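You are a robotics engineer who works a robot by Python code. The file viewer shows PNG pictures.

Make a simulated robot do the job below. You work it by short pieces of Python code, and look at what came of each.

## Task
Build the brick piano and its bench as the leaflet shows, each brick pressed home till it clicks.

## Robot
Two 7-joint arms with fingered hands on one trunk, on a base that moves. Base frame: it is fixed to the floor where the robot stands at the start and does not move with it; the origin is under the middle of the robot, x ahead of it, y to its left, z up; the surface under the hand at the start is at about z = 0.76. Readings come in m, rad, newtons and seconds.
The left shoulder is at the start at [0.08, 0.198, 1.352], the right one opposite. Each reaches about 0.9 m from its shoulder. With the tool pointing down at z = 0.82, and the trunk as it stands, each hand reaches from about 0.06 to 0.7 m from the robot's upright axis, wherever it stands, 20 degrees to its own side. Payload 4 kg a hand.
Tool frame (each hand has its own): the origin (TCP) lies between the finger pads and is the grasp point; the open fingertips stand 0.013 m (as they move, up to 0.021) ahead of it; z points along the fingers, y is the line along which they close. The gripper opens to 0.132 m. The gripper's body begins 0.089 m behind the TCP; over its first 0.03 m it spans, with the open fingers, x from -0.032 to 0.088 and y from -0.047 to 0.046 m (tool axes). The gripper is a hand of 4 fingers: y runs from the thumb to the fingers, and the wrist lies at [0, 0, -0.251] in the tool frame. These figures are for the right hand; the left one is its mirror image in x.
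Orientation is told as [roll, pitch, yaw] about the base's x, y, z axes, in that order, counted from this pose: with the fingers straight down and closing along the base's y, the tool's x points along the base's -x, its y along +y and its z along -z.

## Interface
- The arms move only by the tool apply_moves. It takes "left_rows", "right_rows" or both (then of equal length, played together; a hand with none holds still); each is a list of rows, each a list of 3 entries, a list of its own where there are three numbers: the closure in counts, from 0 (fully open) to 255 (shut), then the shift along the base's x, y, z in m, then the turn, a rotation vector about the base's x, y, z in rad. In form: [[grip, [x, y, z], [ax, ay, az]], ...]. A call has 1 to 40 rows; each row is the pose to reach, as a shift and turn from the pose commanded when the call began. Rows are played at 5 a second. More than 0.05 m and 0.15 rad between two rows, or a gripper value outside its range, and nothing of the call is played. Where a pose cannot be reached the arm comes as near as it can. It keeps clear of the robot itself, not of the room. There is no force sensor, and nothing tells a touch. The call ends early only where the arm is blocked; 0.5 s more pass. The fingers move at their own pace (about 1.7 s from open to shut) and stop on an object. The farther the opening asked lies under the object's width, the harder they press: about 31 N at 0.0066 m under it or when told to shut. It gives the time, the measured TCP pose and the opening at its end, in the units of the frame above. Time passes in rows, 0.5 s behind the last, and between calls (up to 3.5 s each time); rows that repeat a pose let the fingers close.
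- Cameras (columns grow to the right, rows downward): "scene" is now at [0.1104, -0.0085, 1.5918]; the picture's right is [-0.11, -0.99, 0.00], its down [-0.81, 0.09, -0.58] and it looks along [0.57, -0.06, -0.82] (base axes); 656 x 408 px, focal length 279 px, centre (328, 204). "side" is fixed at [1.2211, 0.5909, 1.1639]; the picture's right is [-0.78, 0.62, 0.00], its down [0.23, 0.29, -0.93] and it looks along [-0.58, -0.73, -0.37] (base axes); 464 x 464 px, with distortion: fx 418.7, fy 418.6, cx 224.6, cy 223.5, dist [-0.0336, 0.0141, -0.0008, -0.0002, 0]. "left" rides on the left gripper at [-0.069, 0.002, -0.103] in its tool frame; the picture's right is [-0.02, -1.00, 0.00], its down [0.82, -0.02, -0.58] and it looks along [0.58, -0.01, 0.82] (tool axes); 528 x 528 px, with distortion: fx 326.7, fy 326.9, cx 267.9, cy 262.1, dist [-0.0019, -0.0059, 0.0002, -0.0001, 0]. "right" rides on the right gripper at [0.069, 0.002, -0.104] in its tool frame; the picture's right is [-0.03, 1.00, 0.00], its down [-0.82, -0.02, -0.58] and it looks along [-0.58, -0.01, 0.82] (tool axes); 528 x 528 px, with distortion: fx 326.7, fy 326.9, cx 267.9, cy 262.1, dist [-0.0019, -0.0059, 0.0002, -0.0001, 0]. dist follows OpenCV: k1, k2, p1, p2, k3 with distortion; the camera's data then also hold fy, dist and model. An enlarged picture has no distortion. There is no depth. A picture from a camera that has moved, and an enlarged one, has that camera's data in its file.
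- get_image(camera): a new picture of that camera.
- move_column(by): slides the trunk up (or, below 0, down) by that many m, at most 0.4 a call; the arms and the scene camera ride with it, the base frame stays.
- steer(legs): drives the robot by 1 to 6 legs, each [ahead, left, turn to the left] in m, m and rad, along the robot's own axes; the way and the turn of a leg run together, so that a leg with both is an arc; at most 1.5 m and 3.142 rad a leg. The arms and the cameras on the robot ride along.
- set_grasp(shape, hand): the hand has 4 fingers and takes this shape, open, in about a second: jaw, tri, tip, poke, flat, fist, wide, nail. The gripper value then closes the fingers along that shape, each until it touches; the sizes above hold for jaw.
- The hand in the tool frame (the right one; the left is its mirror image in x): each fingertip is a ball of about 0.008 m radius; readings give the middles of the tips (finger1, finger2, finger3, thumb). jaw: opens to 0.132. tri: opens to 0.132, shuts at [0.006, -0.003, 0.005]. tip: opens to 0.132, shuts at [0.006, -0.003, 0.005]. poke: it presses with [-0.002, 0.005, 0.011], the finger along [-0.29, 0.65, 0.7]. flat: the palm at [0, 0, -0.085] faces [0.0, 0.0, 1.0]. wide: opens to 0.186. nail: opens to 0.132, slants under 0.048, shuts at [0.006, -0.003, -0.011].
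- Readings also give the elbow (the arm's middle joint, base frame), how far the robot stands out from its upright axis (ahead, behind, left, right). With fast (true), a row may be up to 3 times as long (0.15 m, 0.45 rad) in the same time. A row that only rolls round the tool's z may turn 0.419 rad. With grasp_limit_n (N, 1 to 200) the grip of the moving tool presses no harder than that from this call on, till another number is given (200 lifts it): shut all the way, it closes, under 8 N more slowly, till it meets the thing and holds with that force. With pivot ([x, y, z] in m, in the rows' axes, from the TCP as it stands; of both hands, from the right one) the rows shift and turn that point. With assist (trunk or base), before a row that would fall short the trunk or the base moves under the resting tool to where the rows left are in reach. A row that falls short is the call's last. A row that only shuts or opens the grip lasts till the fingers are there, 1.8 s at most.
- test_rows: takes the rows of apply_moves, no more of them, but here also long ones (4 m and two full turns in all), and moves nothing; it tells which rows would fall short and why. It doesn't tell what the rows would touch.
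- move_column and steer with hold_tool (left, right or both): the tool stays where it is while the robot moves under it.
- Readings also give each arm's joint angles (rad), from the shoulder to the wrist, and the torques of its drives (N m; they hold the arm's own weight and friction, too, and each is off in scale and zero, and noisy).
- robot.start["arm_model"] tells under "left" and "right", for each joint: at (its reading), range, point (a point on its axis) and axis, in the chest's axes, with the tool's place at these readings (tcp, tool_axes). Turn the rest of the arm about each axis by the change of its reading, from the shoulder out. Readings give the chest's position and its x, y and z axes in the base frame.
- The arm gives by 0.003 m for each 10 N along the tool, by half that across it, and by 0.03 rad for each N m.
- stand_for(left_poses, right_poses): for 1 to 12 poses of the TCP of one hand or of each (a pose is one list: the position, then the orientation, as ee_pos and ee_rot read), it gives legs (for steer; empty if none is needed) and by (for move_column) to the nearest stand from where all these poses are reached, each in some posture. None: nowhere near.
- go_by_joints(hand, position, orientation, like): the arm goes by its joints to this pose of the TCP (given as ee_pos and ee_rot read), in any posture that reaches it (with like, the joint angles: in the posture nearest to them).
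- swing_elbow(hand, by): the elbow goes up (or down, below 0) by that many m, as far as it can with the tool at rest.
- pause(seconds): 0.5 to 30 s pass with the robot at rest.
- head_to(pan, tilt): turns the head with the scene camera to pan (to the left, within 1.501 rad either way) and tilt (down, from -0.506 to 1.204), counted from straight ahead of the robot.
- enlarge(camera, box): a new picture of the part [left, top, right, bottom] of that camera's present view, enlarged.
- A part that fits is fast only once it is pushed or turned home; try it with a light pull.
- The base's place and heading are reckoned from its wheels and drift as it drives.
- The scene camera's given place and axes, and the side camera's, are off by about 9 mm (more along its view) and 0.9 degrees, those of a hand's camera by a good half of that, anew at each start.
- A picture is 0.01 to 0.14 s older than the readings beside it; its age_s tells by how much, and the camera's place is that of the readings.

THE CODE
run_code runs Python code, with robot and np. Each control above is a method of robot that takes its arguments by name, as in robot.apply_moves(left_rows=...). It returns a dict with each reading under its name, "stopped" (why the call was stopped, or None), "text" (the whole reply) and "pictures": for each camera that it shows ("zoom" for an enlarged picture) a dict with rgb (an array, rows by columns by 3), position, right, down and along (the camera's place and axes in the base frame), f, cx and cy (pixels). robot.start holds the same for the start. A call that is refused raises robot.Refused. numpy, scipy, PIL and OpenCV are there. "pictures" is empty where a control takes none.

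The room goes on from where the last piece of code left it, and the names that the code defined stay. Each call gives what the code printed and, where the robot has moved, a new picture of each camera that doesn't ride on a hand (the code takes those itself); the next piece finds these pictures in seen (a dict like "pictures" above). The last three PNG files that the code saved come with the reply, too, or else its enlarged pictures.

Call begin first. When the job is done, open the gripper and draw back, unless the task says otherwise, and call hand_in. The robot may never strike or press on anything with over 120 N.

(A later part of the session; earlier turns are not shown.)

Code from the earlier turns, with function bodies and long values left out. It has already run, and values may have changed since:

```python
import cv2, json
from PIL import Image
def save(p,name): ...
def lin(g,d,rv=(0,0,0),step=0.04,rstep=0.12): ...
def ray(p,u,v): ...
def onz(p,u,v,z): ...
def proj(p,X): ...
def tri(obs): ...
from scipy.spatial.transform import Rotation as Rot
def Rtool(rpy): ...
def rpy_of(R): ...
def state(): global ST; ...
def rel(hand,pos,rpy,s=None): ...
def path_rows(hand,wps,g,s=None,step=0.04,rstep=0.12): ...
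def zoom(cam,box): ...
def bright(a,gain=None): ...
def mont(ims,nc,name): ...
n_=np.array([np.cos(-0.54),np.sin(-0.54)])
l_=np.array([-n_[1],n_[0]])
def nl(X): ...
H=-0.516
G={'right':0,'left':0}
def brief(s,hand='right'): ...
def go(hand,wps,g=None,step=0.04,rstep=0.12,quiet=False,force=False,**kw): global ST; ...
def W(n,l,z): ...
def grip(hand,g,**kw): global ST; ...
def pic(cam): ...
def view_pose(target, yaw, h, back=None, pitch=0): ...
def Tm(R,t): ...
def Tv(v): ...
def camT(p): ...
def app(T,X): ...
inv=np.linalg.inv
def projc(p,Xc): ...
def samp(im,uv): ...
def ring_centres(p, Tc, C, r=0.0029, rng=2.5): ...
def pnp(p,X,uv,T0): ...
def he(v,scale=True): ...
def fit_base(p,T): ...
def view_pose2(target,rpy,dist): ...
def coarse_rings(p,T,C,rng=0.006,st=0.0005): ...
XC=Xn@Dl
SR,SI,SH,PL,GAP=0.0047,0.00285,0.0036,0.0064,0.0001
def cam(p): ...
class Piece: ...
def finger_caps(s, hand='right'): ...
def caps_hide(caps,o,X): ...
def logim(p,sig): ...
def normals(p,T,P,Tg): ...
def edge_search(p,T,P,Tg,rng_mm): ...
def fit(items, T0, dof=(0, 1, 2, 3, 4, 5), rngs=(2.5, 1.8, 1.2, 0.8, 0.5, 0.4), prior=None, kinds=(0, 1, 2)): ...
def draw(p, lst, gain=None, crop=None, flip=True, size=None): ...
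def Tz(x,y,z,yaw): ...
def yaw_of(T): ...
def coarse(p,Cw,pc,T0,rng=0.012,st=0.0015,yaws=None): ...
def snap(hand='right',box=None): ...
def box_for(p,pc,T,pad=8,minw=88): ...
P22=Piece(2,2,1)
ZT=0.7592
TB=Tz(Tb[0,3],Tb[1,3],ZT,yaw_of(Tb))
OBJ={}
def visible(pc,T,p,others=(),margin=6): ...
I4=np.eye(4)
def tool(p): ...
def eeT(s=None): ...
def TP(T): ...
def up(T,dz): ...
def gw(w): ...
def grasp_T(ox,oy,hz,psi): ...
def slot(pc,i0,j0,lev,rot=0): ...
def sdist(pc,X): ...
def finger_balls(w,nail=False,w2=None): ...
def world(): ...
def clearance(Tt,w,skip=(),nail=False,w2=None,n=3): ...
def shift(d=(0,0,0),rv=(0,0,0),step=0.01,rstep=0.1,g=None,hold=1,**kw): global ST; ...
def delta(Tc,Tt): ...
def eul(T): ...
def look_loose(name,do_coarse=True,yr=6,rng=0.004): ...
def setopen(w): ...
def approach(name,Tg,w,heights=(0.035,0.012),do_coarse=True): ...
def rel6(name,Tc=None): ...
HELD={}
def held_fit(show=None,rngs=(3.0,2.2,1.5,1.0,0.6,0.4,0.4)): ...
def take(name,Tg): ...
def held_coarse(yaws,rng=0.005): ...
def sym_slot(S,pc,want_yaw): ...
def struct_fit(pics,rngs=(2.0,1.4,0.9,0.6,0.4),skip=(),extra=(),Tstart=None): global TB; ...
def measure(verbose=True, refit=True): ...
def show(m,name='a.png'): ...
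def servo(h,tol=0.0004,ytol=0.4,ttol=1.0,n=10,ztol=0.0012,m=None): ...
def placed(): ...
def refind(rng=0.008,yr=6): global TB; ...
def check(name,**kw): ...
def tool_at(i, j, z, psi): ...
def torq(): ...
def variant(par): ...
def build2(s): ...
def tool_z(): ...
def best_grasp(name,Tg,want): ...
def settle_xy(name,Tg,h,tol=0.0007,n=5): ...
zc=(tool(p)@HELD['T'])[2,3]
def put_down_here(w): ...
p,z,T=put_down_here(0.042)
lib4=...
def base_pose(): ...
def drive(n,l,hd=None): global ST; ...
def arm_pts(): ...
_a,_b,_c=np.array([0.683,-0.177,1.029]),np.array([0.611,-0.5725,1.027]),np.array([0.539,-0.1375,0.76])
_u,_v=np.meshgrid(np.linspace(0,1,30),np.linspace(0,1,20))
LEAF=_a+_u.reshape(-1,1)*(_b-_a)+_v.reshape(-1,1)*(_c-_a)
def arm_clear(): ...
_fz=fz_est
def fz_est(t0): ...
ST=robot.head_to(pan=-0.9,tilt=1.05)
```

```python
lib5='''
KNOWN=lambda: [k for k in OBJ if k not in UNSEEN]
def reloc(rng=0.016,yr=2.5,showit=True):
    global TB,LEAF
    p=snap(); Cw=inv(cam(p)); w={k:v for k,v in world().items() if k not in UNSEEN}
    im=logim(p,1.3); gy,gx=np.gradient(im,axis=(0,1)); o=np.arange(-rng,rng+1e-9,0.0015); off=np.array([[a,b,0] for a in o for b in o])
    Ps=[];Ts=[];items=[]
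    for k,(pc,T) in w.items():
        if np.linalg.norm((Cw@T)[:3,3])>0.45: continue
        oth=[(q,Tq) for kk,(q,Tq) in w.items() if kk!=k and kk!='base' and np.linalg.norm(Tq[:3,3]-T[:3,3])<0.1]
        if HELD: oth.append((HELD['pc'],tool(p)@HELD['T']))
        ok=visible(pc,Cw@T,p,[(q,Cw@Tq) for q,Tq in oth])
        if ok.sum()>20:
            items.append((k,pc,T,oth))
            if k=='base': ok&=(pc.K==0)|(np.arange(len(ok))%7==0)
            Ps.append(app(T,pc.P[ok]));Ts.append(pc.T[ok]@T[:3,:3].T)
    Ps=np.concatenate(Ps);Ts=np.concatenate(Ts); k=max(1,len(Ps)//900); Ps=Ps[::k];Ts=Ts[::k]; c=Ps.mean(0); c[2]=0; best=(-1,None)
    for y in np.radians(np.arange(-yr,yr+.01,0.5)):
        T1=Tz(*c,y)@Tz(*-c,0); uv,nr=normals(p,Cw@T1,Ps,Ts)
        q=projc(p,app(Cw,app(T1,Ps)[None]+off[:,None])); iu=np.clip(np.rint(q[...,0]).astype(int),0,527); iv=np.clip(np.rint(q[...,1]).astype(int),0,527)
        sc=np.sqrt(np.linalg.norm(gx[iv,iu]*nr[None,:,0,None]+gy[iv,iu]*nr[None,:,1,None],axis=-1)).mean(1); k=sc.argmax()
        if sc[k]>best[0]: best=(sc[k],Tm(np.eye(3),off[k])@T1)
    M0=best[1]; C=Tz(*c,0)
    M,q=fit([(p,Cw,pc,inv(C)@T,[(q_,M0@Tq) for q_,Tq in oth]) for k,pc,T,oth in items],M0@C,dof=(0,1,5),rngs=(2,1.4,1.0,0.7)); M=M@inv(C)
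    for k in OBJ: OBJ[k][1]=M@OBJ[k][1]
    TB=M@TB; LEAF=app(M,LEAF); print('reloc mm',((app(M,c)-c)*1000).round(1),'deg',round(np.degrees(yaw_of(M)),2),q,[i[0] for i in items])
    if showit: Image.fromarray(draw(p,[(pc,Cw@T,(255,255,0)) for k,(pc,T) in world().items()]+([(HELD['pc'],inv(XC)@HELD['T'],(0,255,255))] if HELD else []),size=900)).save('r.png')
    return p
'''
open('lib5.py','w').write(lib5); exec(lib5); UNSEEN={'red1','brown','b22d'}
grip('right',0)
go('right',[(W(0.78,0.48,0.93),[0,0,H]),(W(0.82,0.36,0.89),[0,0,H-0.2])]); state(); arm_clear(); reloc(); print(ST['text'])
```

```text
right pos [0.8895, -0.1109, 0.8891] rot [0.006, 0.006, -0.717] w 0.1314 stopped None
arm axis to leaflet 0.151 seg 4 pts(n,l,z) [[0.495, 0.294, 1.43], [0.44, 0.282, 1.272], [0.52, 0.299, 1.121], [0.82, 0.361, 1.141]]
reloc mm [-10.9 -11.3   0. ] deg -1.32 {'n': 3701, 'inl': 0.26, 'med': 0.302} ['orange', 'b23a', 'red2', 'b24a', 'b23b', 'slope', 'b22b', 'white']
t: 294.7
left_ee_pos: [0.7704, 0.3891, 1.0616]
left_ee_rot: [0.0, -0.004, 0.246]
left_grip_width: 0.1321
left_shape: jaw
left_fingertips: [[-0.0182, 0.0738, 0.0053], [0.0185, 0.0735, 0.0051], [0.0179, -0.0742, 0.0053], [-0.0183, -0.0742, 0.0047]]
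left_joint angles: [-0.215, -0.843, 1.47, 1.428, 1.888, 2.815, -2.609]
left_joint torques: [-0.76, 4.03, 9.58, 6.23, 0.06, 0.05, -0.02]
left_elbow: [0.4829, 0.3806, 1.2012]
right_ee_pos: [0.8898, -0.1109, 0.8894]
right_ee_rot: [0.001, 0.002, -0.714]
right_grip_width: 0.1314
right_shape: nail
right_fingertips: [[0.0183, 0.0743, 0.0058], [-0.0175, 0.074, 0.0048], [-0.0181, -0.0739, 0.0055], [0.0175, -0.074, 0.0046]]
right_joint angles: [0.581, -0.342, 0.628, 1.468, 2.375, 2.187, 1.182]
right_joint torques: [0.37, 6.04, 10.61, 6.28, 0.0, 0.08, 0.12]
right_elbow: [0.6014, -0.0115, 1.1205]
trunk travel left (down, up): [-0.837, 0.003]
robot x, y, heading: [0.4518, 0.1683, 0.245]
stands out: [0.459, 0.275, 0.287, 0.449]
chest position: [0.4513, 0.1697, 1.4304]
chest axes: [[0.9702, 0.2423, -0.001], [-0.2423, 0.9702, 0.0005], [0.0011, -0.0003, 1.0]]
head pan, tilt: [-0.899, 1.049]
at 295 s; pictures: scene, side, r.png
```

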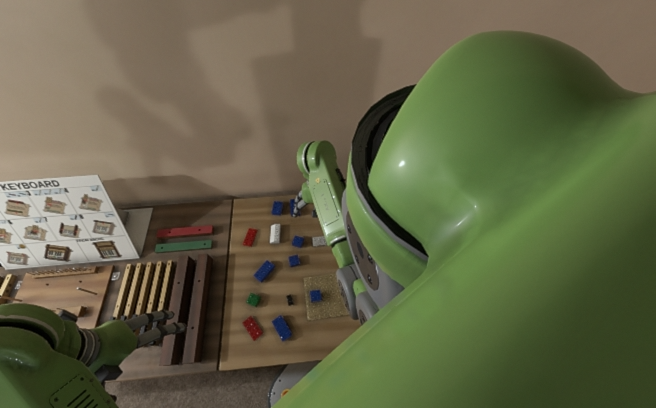

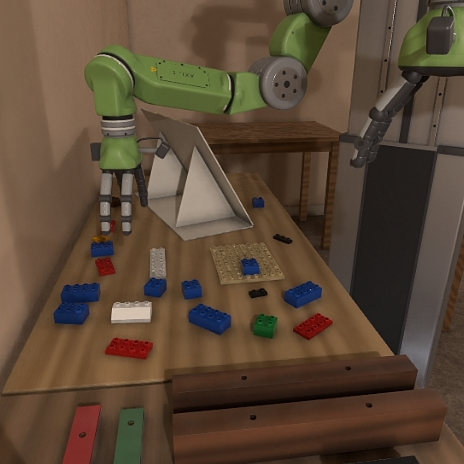

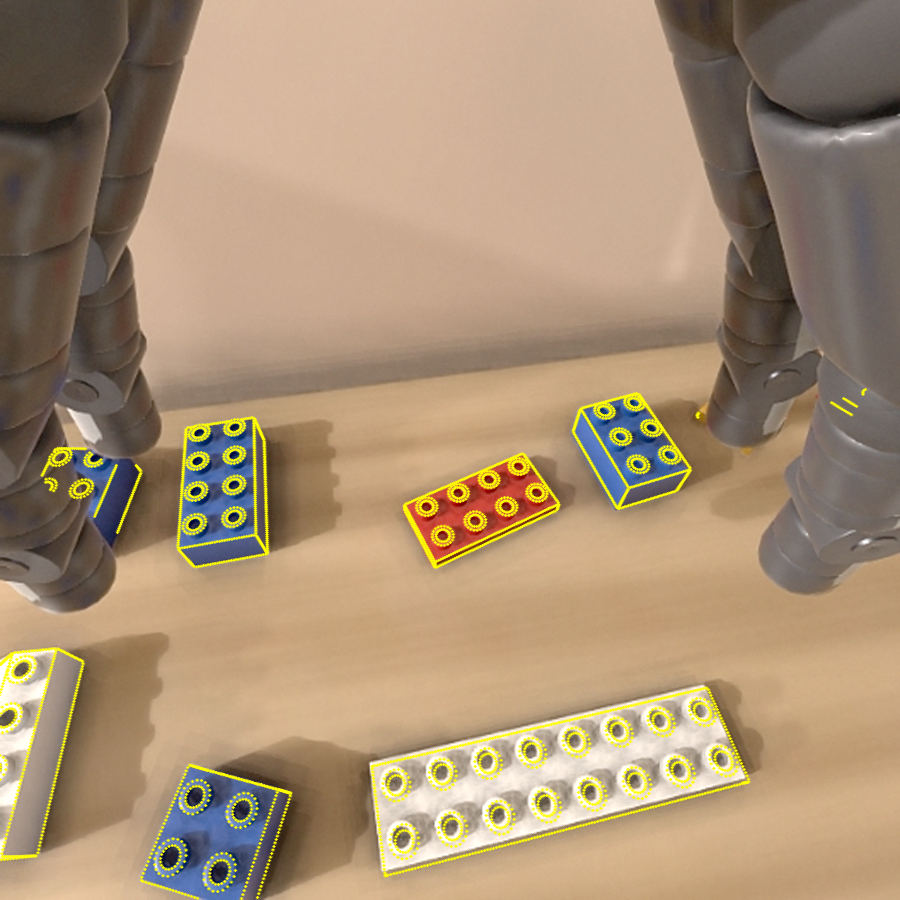

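```python
S0=robot.start['pictures']['scene']
a=np.asarray(S0['rgb']); Image.fromarray(bright(a[260:360,510:656])).resize((876,600),Image.BICUBIC).save('a.png')
c=np.array([0.889,-0.111,0]); TW=Tm(np.eye(3),[-0.0109,-0.0113,0])@Tz(0.92,-0.07,0,np.radians(-1.32))@Tz(-0.92,0.07,0,0)@Tz(0,0,0,-0.54)
def W(n,l,z): return app(TW,[n,l,z])
def nl(X): return np.round(app(inv(TW),X)[:2],3)
_reloc=reloc
def reloc(**kw):
    global TW
    old=TB.copy(); p=_reloc(**kw); TW=TB@inv(old)@TW; return p
print({k:nl(v[1][:3,3]).tolist() for k,v in OBJ.items()},nl(TB[:3,3]))
go('right',[(W(0.85,0.30,0.89),[0,0,H-1.0]),(W(0.87,0.24,0.89),[0,0,H-1.5])]); state(); arm_clear()
p=snap(); Cw=inv(cam(p))
for k in ('red1','brown','orange'):
    pc,T=OBJ[k]; T=coarse(p,Cw,pc,Tz(T[0,3],T[1,3],ZT,0),rng=0.025 if k=='brown' else 0.015,yaws=np.radians(np.arange(0,90 if pc.nx==pc.ny else 180,3)))
    z=snap(box=box_for(p,pc,Cw@T)); T,q=fit([(z,Cw,pc,I4,[])],T,dof=(0,1,5)); OBJ[k][1]=T; print(k,nl(T[:3,3]),yaw_of(T),q)
Image.fromarray(draw(p,[(pc,Cw@T,(255,255,0)) for k,(pc,T) in world().items()],size=900)).save('r.png')
```

```text
{'red1': [0.904, 0.125], 'orange': [0.911, 0.202], 'b23a': [0.897, 0.272], 'red2': [0.882, 0.347], 'b24a': [0.909, 0.462], 'b23b': [0.912, 0.526], 'red3': [0.81, 0.622], 'slope': [0.812, 0.535], 'b22b': [0.775, 0.458], 'b22c': [0.708, 0.473], 'b24b': [0.684, 0.57], 'green': [0.597, 0.601], 'b24c': [0.51, 0.516], 'red4': [0.519, 0.604], 'k2': [0.587, 0.492], 'k3': [0.481, 0.257], 'b22d': [0.487, -0.003], 'brown': [0.911, -0.06], 'white': [0.772, 0.344]} [0.592 0.362]
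right pos [0.8547, -0.2548, 0.8891] rot [-0.003, -0.001, -2.02] w 0.1314 stopped None
arm axis to leaflet 0.102 seg 3 pts(n,l,z) [[0.503, 0.3, 1.43], [0.48, 0.304, 1.264], [0.57, 0.289, 1.118], [0.872, 0.238, 1.14]]
red1 [0.904 0.123] 1.010121541460252 {'n': 610, 'inl': 0.86, 'med': 0.043}
brown [ 0.912 -0.056] 0.27365961719663395 {'n': 373, 'inl': 0.82, 'med': 0.081}
orange [0.912 0.203] 1.5261759097245826 {'n': 334, 'inl': 0.98, 'med': 0.045}
at 298 s; pictures: scene, side, a.png, r.png
```

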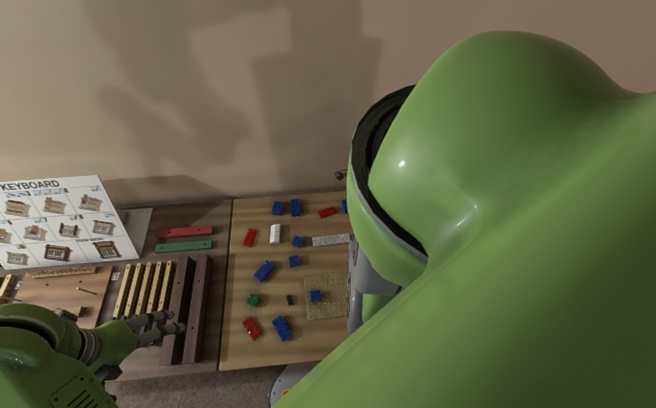

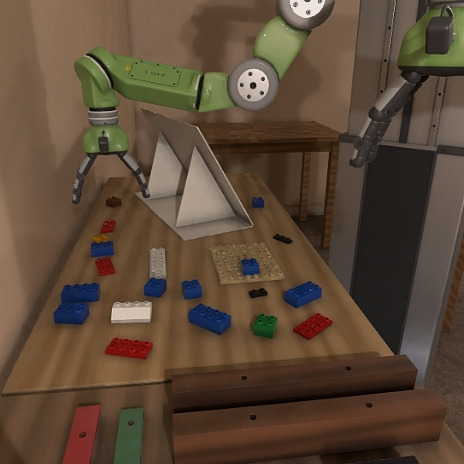

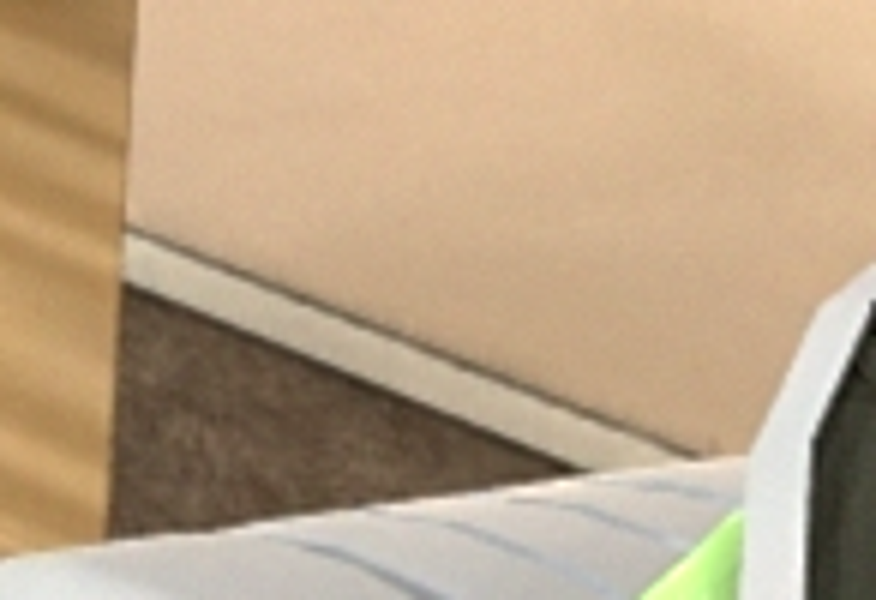

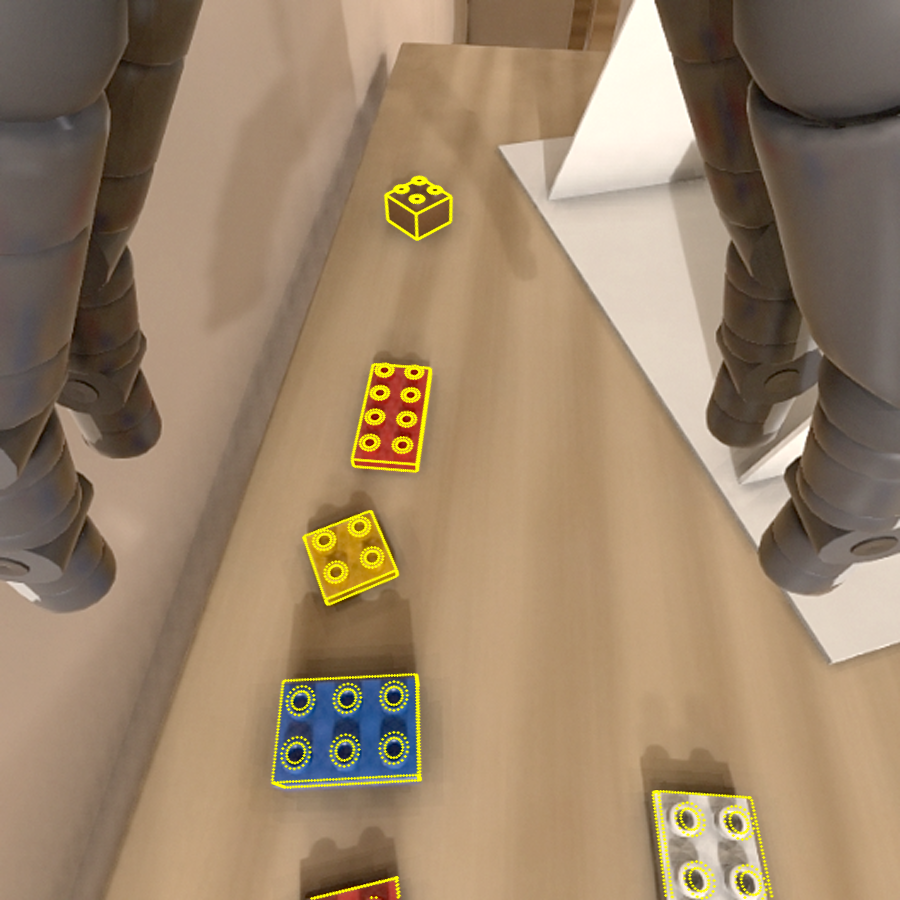

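```python
UNSEEN={'b22d'}
for uv in ((530.8,307.5),(606.7,338.3)):
    X=onz(S0,*uv,0); print('wall',X[:2]@n_,X[:2]@l_)
pp=dict(p); Tc=cam(p); pp.update(position=Tc[:3,3],right=Tc[:3,0],down=Tc[:3,1],along=Tc[:3,2])
for nm,uv in dict(back1=(402,43),back2=(105,900),lb1=(499,147),lb2=(831,663)).items():
    print(nm,nl(onz(pp,527-uv[0]*528/900,527-uv[1]*528/900,ZT)))
ST=robot.swing_elbow(hand='right',by=0.12); print(ST['text']); arm_clear()
```

```text
wall 0.9520429210460299 -0.7928624428130735
wall 0.949939768572996 -1.1583991778768967
back1 [ 0.966 -0.372]
back2 [0.969 0.327]
lb1 [ 0.858 -0.166]
lb2 [0.713 0.229]
t: 299.9
left_ee_pos: [0.7704, 0.3889, 1.0617]
left_ee_rot: [0.0, -0.004, 0.246]
left_grip_width: 0.1321
left_shape: jaw
left_fingertips: [[-0.0182, 0.0738, 0.0053], [0.0185, 0.0735, 0.0051], [0.0179, -0.0742, 0.0053], [-0.0183, -0.0742, 0.0047]]
left_joint angles: [-0.215, -0.833, 1.447, 1.44, 1.89, 2.813, -2.608]
left_joint torques: [-0.53, 4.39, 9.53, 6.45, 0.06, 0.04, -0.03]
left_elbow: [0.4836, 0.3798, 1.2034]
right_ee_pos: [0.8547, -0.2544, 0.8892]
right_ee_rot: [-0.003, -0.002, -2.018]
right_grip_width: 0.1314
right_shape: nail
right_fingertips: [[0.0183, 0.0743, 0.0058], [-0.0175, 0.074, 0.0048], [-0.0181, -0.0739, 0.0055], [0.0175, -0.074, 0.0046]]
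right_joint angles: [0.976, -0.511, 1.58, 0.302, 2.646, 1.641, 2.367]
right_joint torques: [0.72, 7.21, 13.12, 6.1, 0.08, 0.07, 0.09]
right_elbow: [0.6367, -0.0562, 1.2378]
trunk travel left (down, up): [-0.837, 0.003]
robot x, y, heading: [0.4518, 0.1683, 0.245]
stands out: [0.459, 0.275, 0.287, 0.582]
chest position: [0.4522, 0.1698, 1.4334]
chest axes: [[0.9702, 0.2424, -0.0009], [-0.2424, 0.9702, 0.0007], [0.0011, -0.0005, 1.0]]
head pan, tilt: [-0.899, 1.049]
arm axis to leaflet 0.164 seg 4 pts(n,l,z) [[0.502, 0.302, 1.433], [0.421, 0.316, 1.287], [0.583, 0.288, 1.238], [0.871, 0.24, 1.142]]
at 300 s; pictures: scene, side
```

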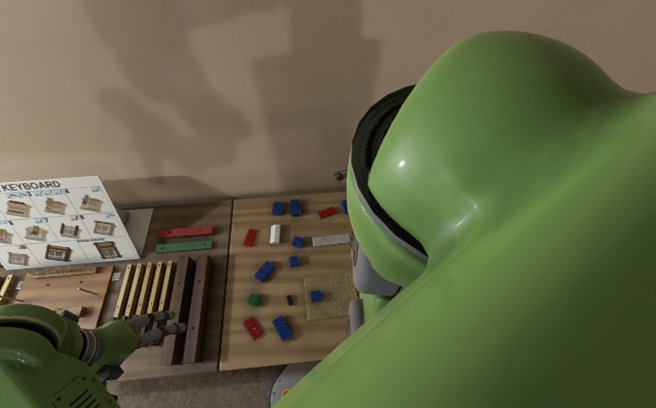

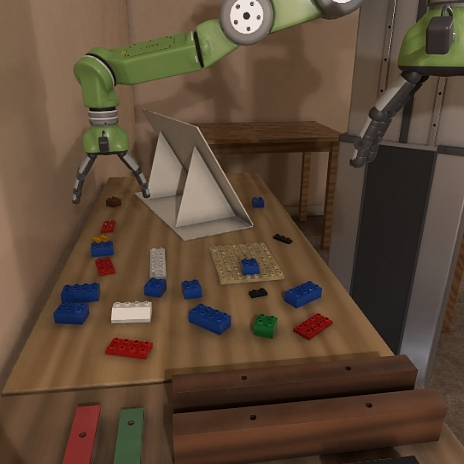

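```python
BODY=np.array([[x,y,z] for x in(-0.035,0.035) for y in(-0.05,0.05) for z in(-0.089,-0.15)]+[[0.092,y,z] for y in(-0.02,0.02) for z in(-0.09,-0.13)]+[[-0.06,y,z] for y in(-0.012,0.012) for z in(-0.11,-0.16)]+[[0.055*np.cos(t),0.055*np.sin(t),-0.25] for t in np.linspace(0,6.28,12)])
def finger_balls(w,nail=False,w2=None):
    tips=[[x,sg*((w if (x>0 or w2 is None) else w2)/2+0.008),-0.011 if nail else 0.005] for x in(0.018,-0.018) for sg in(1,-1)]
    C=[];R=[]
    for k,(a,b,r) in enumerate(finger_caps({'right_fingertips':tips})):
        r0,r1=[(0.008,0.009),(0.009,0.0095),(0.0095,0.0095)][k%3]
        for t in np.linspace(0,1,8): C.append(a+(b-a)*t);R.append(r0+(r1-r0)*t)
    for x,y,z in tips:
        for dx in(-0.003,0,0.003): C.append([x+dx,y-np.sign(y)*(0.003 if nail else -0.0005),z+(0.0076 if nail else 0.0087)]);R.append(0.0015)
    return np.array(C),np.array(R)
def clearance(Tt,w,skip=(),nail=False,w2=None,n=4):
    C,R=finger_balls(w,nail,w2); C=app(Tt,C); out={'table':(C[:,2]-R-ZT).min()}
    B=app(Tt,BODY); out['wall']=min((0.969-app(inv(TW),C)[:,0]-R).min(),(0.969-app(inv(TW),B)[:,0]).min())
    out['leaf']=min((np.linalg.norm(C[:,None]-LEAF[None],axis=2).min(1)-R).min(),np.linalg.norm(B[:,None]-LEAF[None],axis=2).min())
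    for k,(pc,T) in world().items():
        if k not in skip: out[k]=min((sdist(pc,app(inv(T),C))-R).min(),sdist(pc,app(inv(T),B)).min())
    return [(k,round(float(v)*1000,1)) for k,v in sorted(out.items(),key=lambda a:a[1])[:n]]
def tyaw(T): return round(float(np.degrees((rpy_of(T[:3,:3])[2]-yaw_of(TW)+np.pi)%(2*np.pi)-np.pi)),1)
for k in range(4):
  for px in (0.018,-0.018):
    Tg=grasp_T(0,0,-0.0019,k*np.pi/2)@Tz(-px,0,0,0); Tt=OBJ['orange'][1]@Tg
    print(k,px,tyaw(Tt),clearance(Tt,0.040,skip=['orange'],nail=True),clearance(Tt,0.0,skip=['orange'],nail=True,n=3))
S_=slot(P22,4,4,0)
for k in range(4):
  for px in (0.018,-0.018):
    Tg=grasp_T(0,0,0.0009,k*np.pi/2)@Tz(-px,0,0,0); Tt=up(TB@S_@Tg,0.0028); print('place',k,px,tyaw(Tt),clearance(Tt,0.038,nail=True,n=3))
```

```text
0 0.018 119.7 [('wall', -8.7), ('b23a', -0.7), ('table', 0.0), ('red1', 22.7)] [('table', 0.0), ('b23a', 0.7), ('wall', 3.2)]
0 -0.018 119.7 [('wall', -26.5), ('red1', -6.4), ('table', 0.0), ('b23a', 35.1)] [('wall', -14.7), ('table', 0.0), ('red1', 0.5)]
1 0.018 -150.3 [('wall', -17.0), ('red1', -6.2), ('b23a', -2.1), ('table', 0.0)] [('wall', -17.0), ('table', 0.0), ('red1', 1.4)]
1 -0.018 -150.3 [('wall', -48.2), ('b23a', -12.5), ('table', 0.0), ('red1', 10.3)] [('wall', -48.2), ('table', 0.0), ('b23a', 2.5)]
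2 0.018 -60.3 [('wall', -26.5), ('red1', -6.4), ('table', 0.0), ('b23a', 35.1)] [('wall', -12.5), ('table', 0.0), ('red1', 0.5)]
2 -0.018 -60.3 [('wall', -8.7), ('b23a', -0.7), ('table', 0.0), ('red1', 22.7)] [('table', 0.0), ('b23a', 0.7), ('wall', 5.4)]
3 0.018 29.7 [('wall', -16.5), ('b23a', -12.5), ('table', 0.0), ('red1', 10.3)] [('wall', -16.5), ('table', 0.0), ('b23a', 2.5)]
3 -0.018 29.7 [('red1', -6.2), ('b23a', -2.1), ('table', 0.0), ('wall', 14.8)] [('table', 0.0), ('red1', 1.4), ('b23a', 14.0)]
place 0 0.018 -87.5 [('base', 1.1), ('table', 12.0), ('b22a', 24.0)]
place 0 -0.018 -87.5 [('b22a', -11.7), ('base', 1.1), ('table', 12.0)]
place 1 0.018 2.5 [('b22a', -8.4), ('base', 1.1), ('table', 12.0)]
place 1 -0.018 2.5 [('b22a', -8.4), ('base', 1.1), ('table', 12.0)]
place 2 0.018 92.5 [('b22a', -11.7), ('base', 1.1), ('table', 12.0)]
place 2 -0.018 92.5 [('base', 1.1), ('table', 12.0), ('b22a', 24.0)]
place 3 0.018 -177.5 [('b22a', -8.4), ('base', 1.1), ('table', 12.0)]
place 3 -0.018 -177.5 [('b22a', -8.4), ('base', 1.1), ('table', 12.0)]
at 300 s; pictures: none, as the robot has not moved
```

```python
go('right',[(W(0.84,0.30,0.89),[0,0,H-1.5])]); arm_clear()
ST=robot.set_grasp(shape='poke',hand='right'); G['right']=0; state(); print(ST['right_fingertips'],ST['right_grip_width'])
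a=bright(pic('right')['rgb'])[::-1,::-1]
uv=proj(seen['side'],ST['right_ee_pos'])[0]; b=bright(zoom('side',[uv[0]-50,uv[1]-70,uv[0]+50,uv[1]+30])['rgb'])
grip('right',255); state(); print(ST['right_fingertips'],ST['right_grip_width'])
c=bright(pic('right')['rgb'])[::-1,::-1]; d=bright(zoom('side',[uv[0]-50,uv[1]-70,uv[0]+50,uv[1]+30])['rgb'])
mont([a,b,c,d],2,'a.png')
```

```text
right pos [0.8614, -0.1853, 0.8902] rot [0.0, 0.002, -2.019] w 0.1314 stopped None
arm axis to leaflet 0.165 seg 4 pts(n,l,z) [[0.501, 0.301, 1.424], [0.39, 0.302, 1.298], [0.54, 0.301, 1.214], [0.839, 0.299, 1.142]]
[[0.0174, 0.0101, -0.0328], [-0.0173, 0.0107, -0.0333], [-0.0182, -0.0106, -0.0321], [-0.0012, 0.0007, 0.0054]] 0.0
[[0.0174, 0.0101, -0.0328], [-0.0173, 0.0107, -0.0333], [-0.0182, -0.0106, -0.0321], [-0.0012, 0.0007, 0.0054]] 0.0
at 305 s; pictures: scene, side, a.png
```

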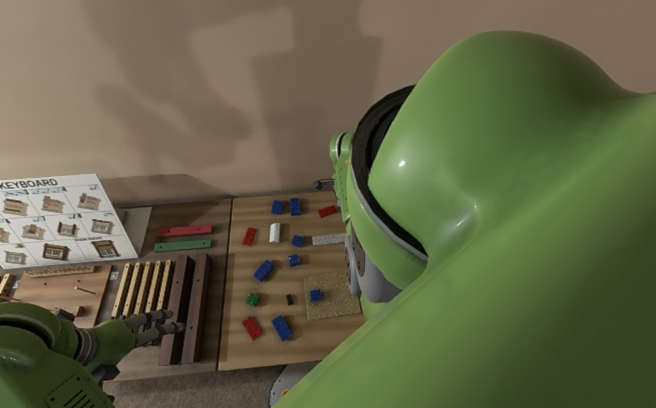

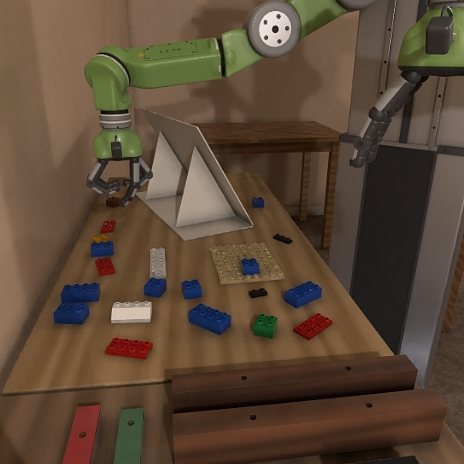

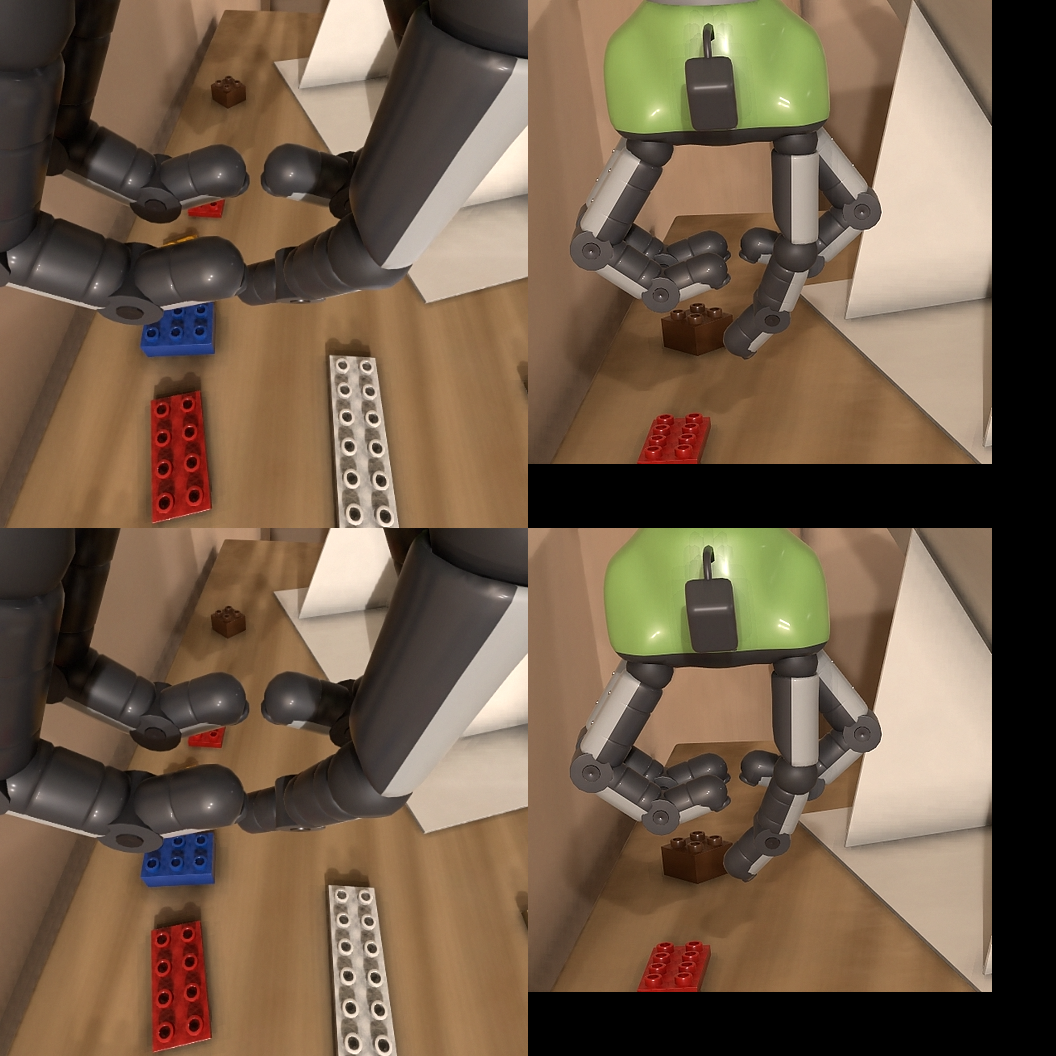

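```python
def poke_T(X,yaw,pitch):
    R=Rtool([0,pitch,yaw]); return Tm(R,np.array(X)-R@np.array([-0.0012,0.0007,0.0054]))
ST=robot.set_grasp(shape='jaw',hand='right'); G['right']=0; setopen(0.07)
yw=yaw_of(TW); Xo=OBJ['orange'][1][:3,3]+[0,0,PL+0.0102]
go('right',[(W(0.86,0.24,0.86),[0,-0.17,yw]),TP(up(poke_T(Xo,yw,-0.17),0.04))]); state(); arm_clear(); print(clearance(eeT(),0.07))
p,z,T=look_loose('orange'); Tw=tool(p); Xo=T[:3,3]+[0,0,PL+0.0102]
ST=robot.set_grasp(shape='poke',hand='right'); state()
d,_=delta(Tw,up(poke_T(Xo,yw,-0.17),0.008)); shift(d,step=0.01); arm_clear()
p=snap(); p['caps']=None; print(delta(tool(p),poke_T(Xo,yw,-0.17)))
a=draw(p,[(P22,inv(cam(p))@T,(255,255,0))],size=780)
mont([a,cv2.resize(bright(zoom('side',[55,180,145,270])['rgb']),(780,780))],2,'a.png')
```

```text
right pos [0.8671, -0.3038, 0.8236] rot [0.002, -0.172, -0.562] w 0.0696 stopped None
arm axis to leaflet 0.096 seg 4 pts(n,l,z) [[0.503, 0.3, 1.411], [0.441, 0.318, 1.256], [0.587, 0.277, 1.175], [0.865, 0.2, 1.07]]
[('wall', 20.3), ('b23a', 25.2), ('red1', 34.8), ('table', 44.8)]
orange [ 0.8718 -0.3038  0.7592] 1.5289 {'n': 364, 'inl': 0.87, 'med': 0.039}
arm axis to leaflet 0.08 seg 4 pts(n,l,z) [[0.503, 0.301, 1.41], [0.454, 0.315, 1.25], [0.597, 0.276, 1.163], [0.866, 0.203, 1.035]]
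(array([ 0.002 ,  0.0012, -0.0081]), array([-0.0005,  0.0069,  0.001 ]))
at 317 s; pictures: scene, side, a.png
```

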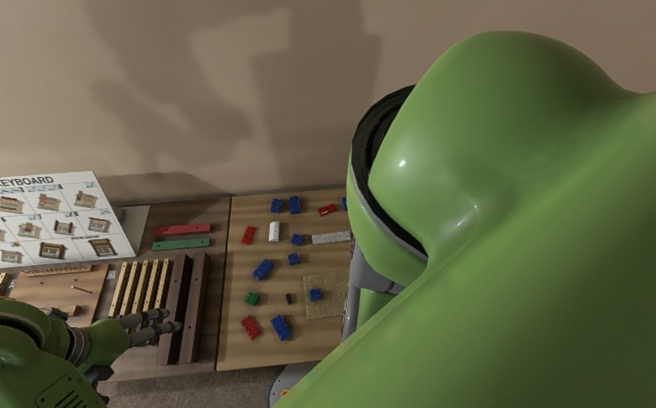

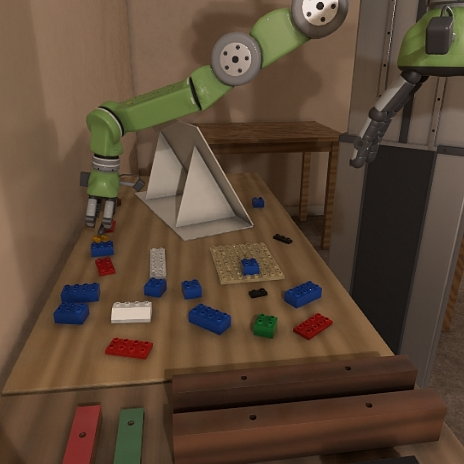

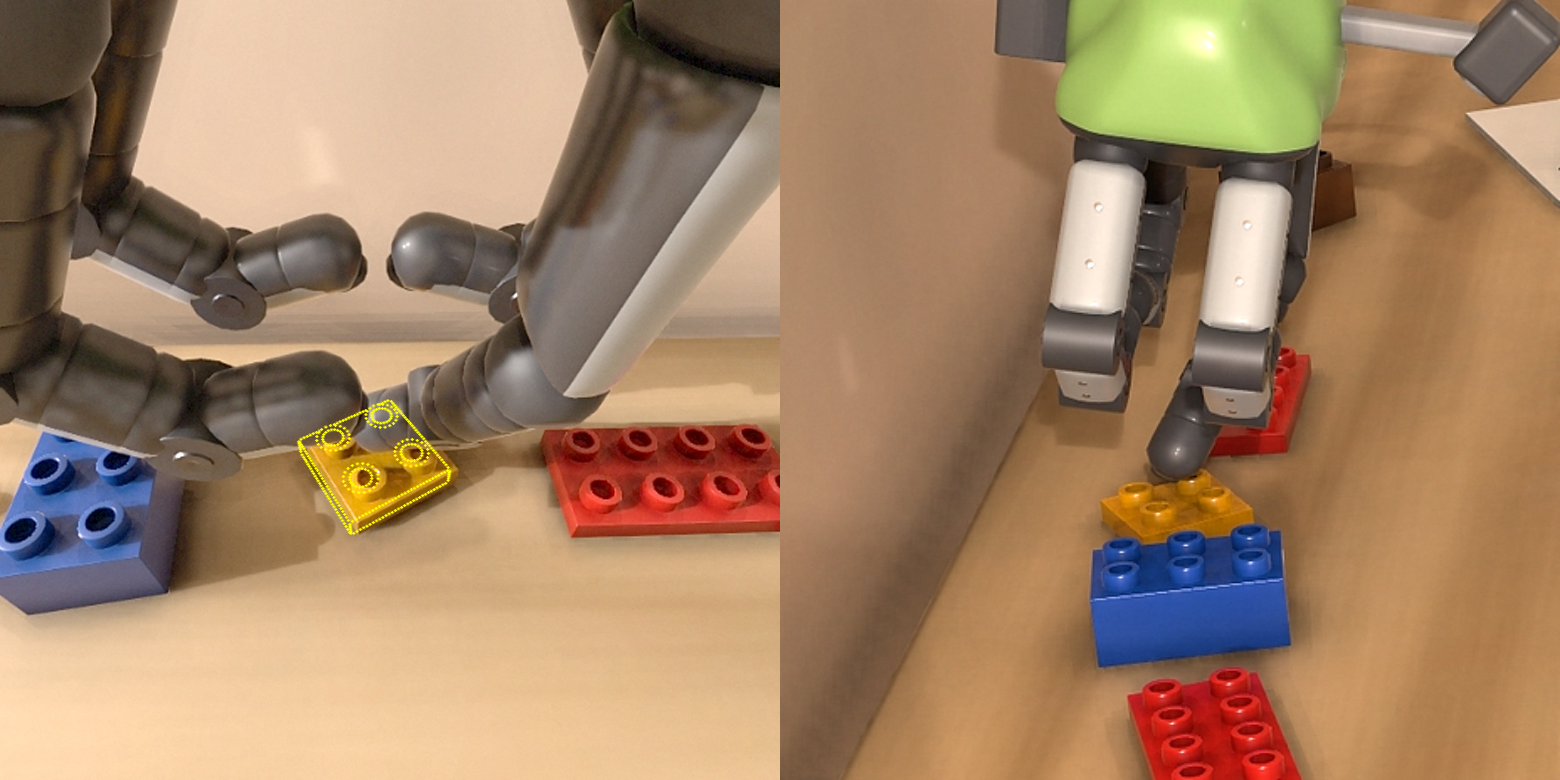

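```python
ST=robot.swing_elbow(hand='right',by=0.08); arm_clear(); print(ST['right_joint angles'])
p=snap(); p['caps']=None; Cw=inv(cam(p))
z=snap(box=box_for(p,P22,Cw@T)); z['caps']=None; T,q=fit([(z,Cw,P22,I4,[])],T,dof=(0,1,5)); print(q,T[:3,3])
Xo=T[:3,3]+[0,0,PL+0.0102]; d,_=delta(tool(p),poke_T(Xo,yw,-0.17)); print(d)
shift(d+[0,0,0.004],step=0.003); shift([0,0,-0.0045],step=0.002); print(ST['right_ee_pos'],poke_T(Xo,yw,-0.17)[:3,3])
a=bright(pic('right')['rgb'])[::-1,::-1]
tip=lambda: (eeT()[:3,:3]@np.array([-0.0012,0.0007,0.0154])).tolist()
shift(TW[:3,:3]@[-0.035,0.0,0],TW[:3,:3]@[0,0.12,0],step=0.005,rstep=0.02,pivot=tip()); arm_clear()
b=bright(pic('right')['rgb'])[::-1,::-1]
mont([a,b,bright(zoom('side',[65,180,155,270])['rgb'])],3,'a.png')
```

```text
arm axis to leaflet 0.084 seg 4 pts(n,l,z) [[0.502, 0.303, 1.414], [0.455, 0.315, 1.253], [0.599, 0.277, 1.168], [0.866, 0.204, 1.036]]
[1.072, -0.298, 1.14, 0.4, 2.847, 1.264, 0.932]
{'n': 355, 'inl': 0.78, 'med': 0.1} [ 0.8705 -0.3056  0.7592]
[ 0.0009 -0.0009 -0.0077]
[0.8694, -0.3047, 0.7799] [ 0.8683 -0.3051  0.7809]
arm axis to leaflet 0.085 seg 4 pts(n,l,z) [[0.502, 0.301, 1.417], [0.455, 0.313, 1.256], [0.602, 0.273, 1.176], [0.864, 0.202, 1.033]]
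at 321 s; pictures: scene, side, a.png
```

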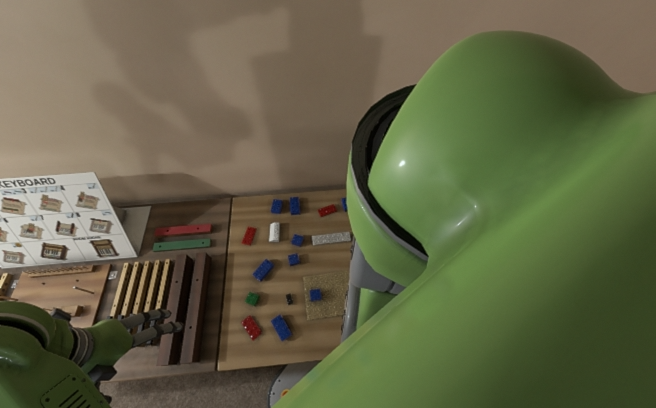

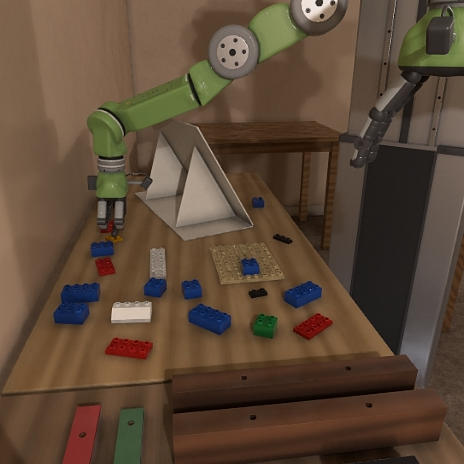

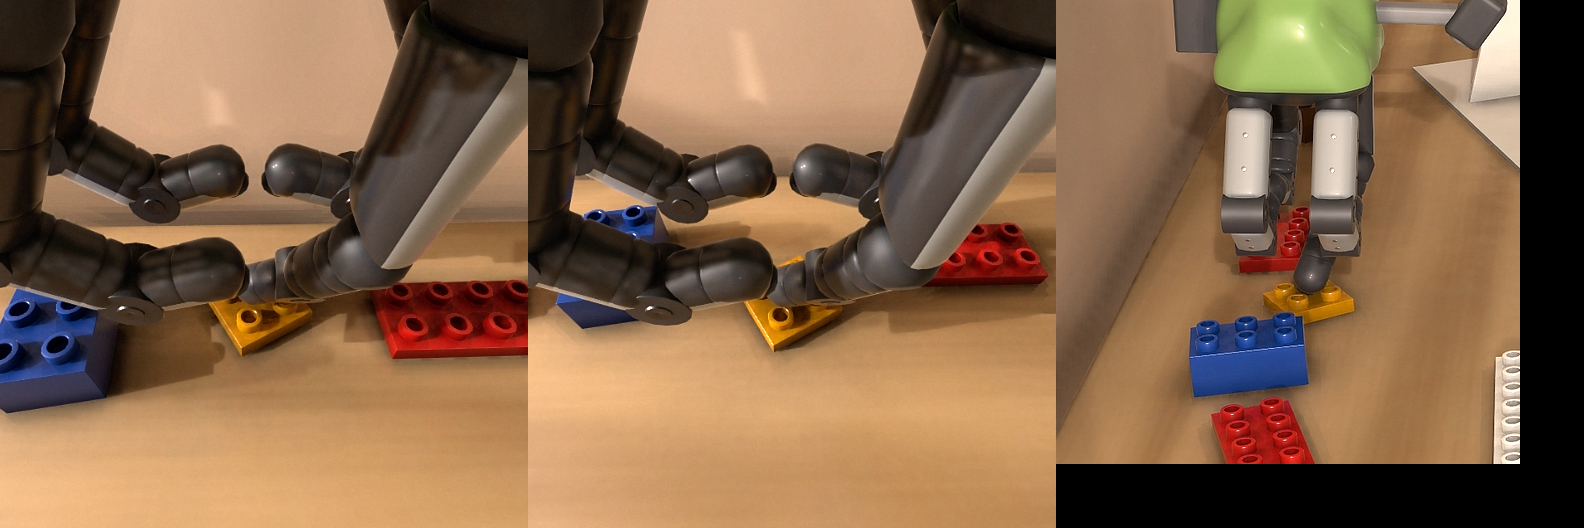

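```python
shift(TW[:3,:3]@[-0.025,0.006,0],TW[:3,:3]@[0,0.05,0],step=0.005,rstep=0.02,pivot=tip()); arm_clear()
shift(TW[:3,:3]@[-0.025,0.024,0],step=0.005); arm_clear()
X=eeT()[:3,3]; OBJ['orange'][1]=Tz(X[0],X[1],ZT,yaw_of(OBJ['orange'][1]))
shift([0,0,0.045],step=0.01); ST=robot.set_grasp(shape='nail',hand='right'); G['right']=0; state()
p,z,T=look_loose('orange',yr=24,rng=0.007); print(nl(T[:3,3])); arm_clear()
def options(name,hz,w,nail,offs=(0.018,-0.018),ks=range(4),w_shut=None):
    for k in ks:
        for px in offs:
            Tg=grasp_T(0,0,hz,k*np.pi/2)@Tz(-px,0,0,0); Tt=OBJ[name][1]@Tg
            print(k,px,tyaw(Tt),clearance(Tt,w,skip=[name],nail=nail), clearance(Tt,w_shut,skip=[name],nail=nail,n=2) if w_shut is not None else '')
options('orange',-0.0019,0.040,True,w_shut=0.0)
Image.fromarray(draw(p,[(pc,inv(cam(p))@T_,(255,255,0)) for k,(pc,T_) in world().items()],size=900)).save('r.png')
```

```text
arm axis to leaflet 0.083 seg 4 pts(n,l,z) [[0.502, 0.301, 1.417], [0.444, 0.316, 1.26], [0.589, 0.278, 1.177], [0.852, 0.208, 1.033]]
arm axis to leaflet 0.083 seg 4 pts(n,l,z) [[0.502, 0.301, 1.417], [0.42, 0.318, 1.271], [0.56, 0.289, 1.176], [0.826, 0.234, 1.033]]
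orange [ 0.815  -0.2349  0.7592] 1.518 {'n': 365, 'inl': 0.9, 'med': 0.052}
[0.828 0.233]
arm axis to leaflet 0.105 seg 4 pts(n,l,z) [[0.502, 0.301, 1.417], [0.403, 0.321, 1.283], [0.546, 0.292, 1.192], [0.825, 0.234, 1.078]]
0 0.018 119.2 [('b23a', -5.5), ('table', 0.0), ('white', 21.8), ('red2', 25.2)] [('table', 0.0), ('b23a', 10.6)]
0 -0.018 119.2 [('b23a', -5.5), ('table', 0.0), ('red2', 47.2), ('white', 54.7)] [('table', 0.0), ('b23a', 10.6)]
1 0.018 -150.8 [('table', 0.0), ('white', 8.9), ('red1', 40.7), ('b23a', 48.6)] [('table', 0.0), ('white', 24.4)]
1 -0.018 -150.8 [('table', 0.0), ('white', 8.9), ('b23a', 19.2), ('wall', 35.7)] [('table', 0.0), ('b23a', 8.3)]
2 0.018 -60.8 [('b23a', -5.5), ('table', 0.0), ('red2', 47.2), ('white', 54.7)] [('table', 0.0), ('b23a', 10.6)]
2 -0.018 -60.8 [('b23a', -5.5), ('table', 0.0), ('white', 21.8), ('red2', 25.2)] [('table', 0.0), ('b23a', 10.6)]
3 0.018 29.2 [('table', 0.0), ('white', 8.9), ('b23a', 19.2), ('red2', 37.0)] [('table', 0.0), ('b23a', 8.3)]
3 -0.018 29.2 [('table', 0.0), ('white', 8.9), ('red1', 40.7), ('b23a', 48.6)] [('table', 0.0), ('white', 24.4)]
at 327 s; pictures: scene, side, r.png
```

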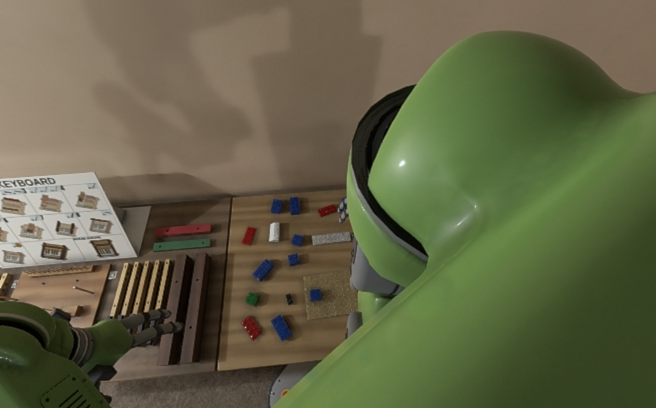

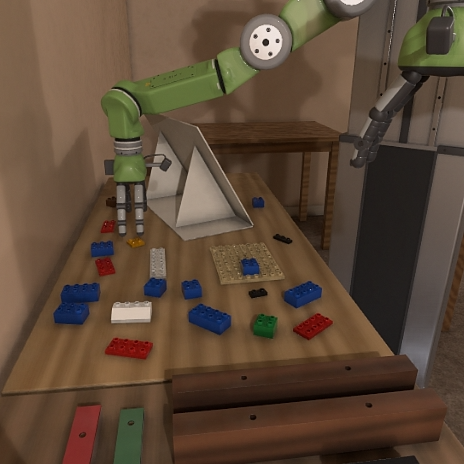

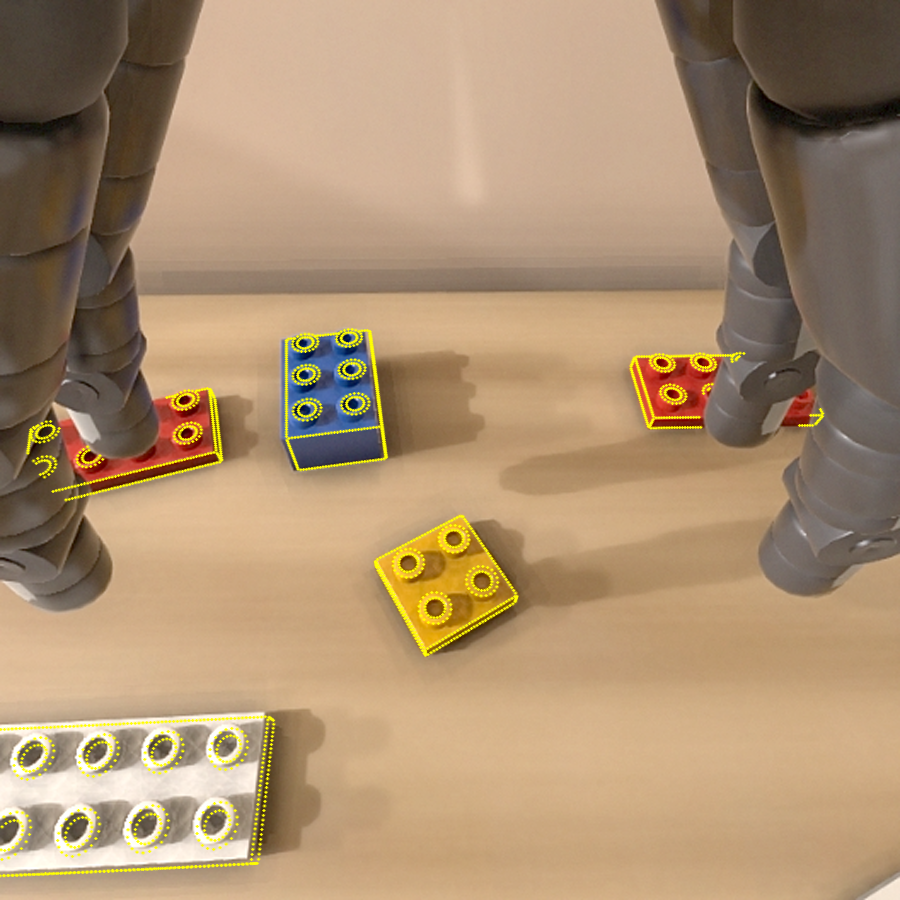

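```python
go('right',[(W(0.83,0.26,0.88),[0,0,yw]),(W(0.80,0.38,0.89),[0,0,yw])]); arm_clear()
def drive(n,l,hd=None):
    global ST
    P,h=base_pose(); legs=[]
    if hd is not None and abs(hd-h)>0.03: legs.append([0,0,float(hd-h)]); h=hd
    d=W(n,l,0)-P; a=d[0]*np.cos(h)+d[1]*np.sin(h); b=-d[0]*np.sin(h)+d[1]*np.cos(h)
    if np.hypot(a,b)>0.005: legs.append([float(a),float(b),0])
    if legs: ST=robot.steer(legs=legs)
    P,h=base_pose(); print('base at',nl(P),round(h,3),'stopped',ST['stopped'])
drive(0.125,0.43); state(); reloc(); arm_clear()
def reach(T,via=None):
    rows=path_rows('right',([TP(via)] if via is not None else [])+[TP(T)],G['right'],step=0.05,rstep=0.15); t=robot.test_rows(right_rows=rows)['text']; return t.split('\n')[0][:230]
for i,j,z,psi in [(4.5,0.5,0.02,0),(4.5,4.5,0.01,-1.57),(1.5,3.5,0.11,1.57),(7.5,5.5,0.13,-1.57),(7.5,0,0.13,0)]:
    print(i,j,z,psi,reach(tool_at(i,j,z,psi)))
print(reach(OBJ['orange'][1]@grasp_T(0,0,-0.002,3*np.pi/2)@Tz(-0.018,0,0,0)))
```

```text
right pos [0.8282, -0.2142, 0.8722] rot [0.003, -0.006, -0.561] w 0.1312 stopped stopped in row 4 (right hand): the arm was blocked (arm near the robot's body); the commanded pose is now the measured one
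  ! stopped in row 4 (right hand): the arm was blocked (arm near the robot's body); the commanded pose is now the measured one
arm axis to leaflet 0.131 seg 4 pts(n,l,z) [[0.502, 0.301, 1.403], [0.387, 0.317, 1.282], [0.527, 0.298, 1.185], [0.826, 0.258, 1.124]]
base at [0.122 0.435] 0.241 stopped None
reloc mm [ 2.6 -0.7  0. ] deg 0.07 {'n': 6657, 'inl': 0.21, 'med': 0.369} ['red1', 'orange', 'b23a', 'red2', 'b24a', 'b23b', 'b22b', 'b22c', 'white', 'base', 'b22a']
arm axis to leaflet 0.112 seg 6 pts(n,l,z) [[0.32, 0.352, 1.404], [0.205, 0.368, 1.283], [0.346, 0.348, 1.186], [0.644, 0.306, 1.126]]
4.5 0.5 0.02 0 every row is in reach
4.5 4.5 0.01 -1.57 every row is in reach
1.5 3.5 0.11 1.57 every row is in reach
7.5 5.5 0.13 -1.57 every row is in reach
7.5 0 0.13 0 every row is in reach
right hand would fall short: row 5 (row 5: the arm is stretched; short by 0.018 m and 0.035 rad; the last pose is in reach with the trunk moved by -0.15 m; with assist the robot looks for a place from which the rows are in reach)
at 332 s; pictures: scene, side, r.png
```

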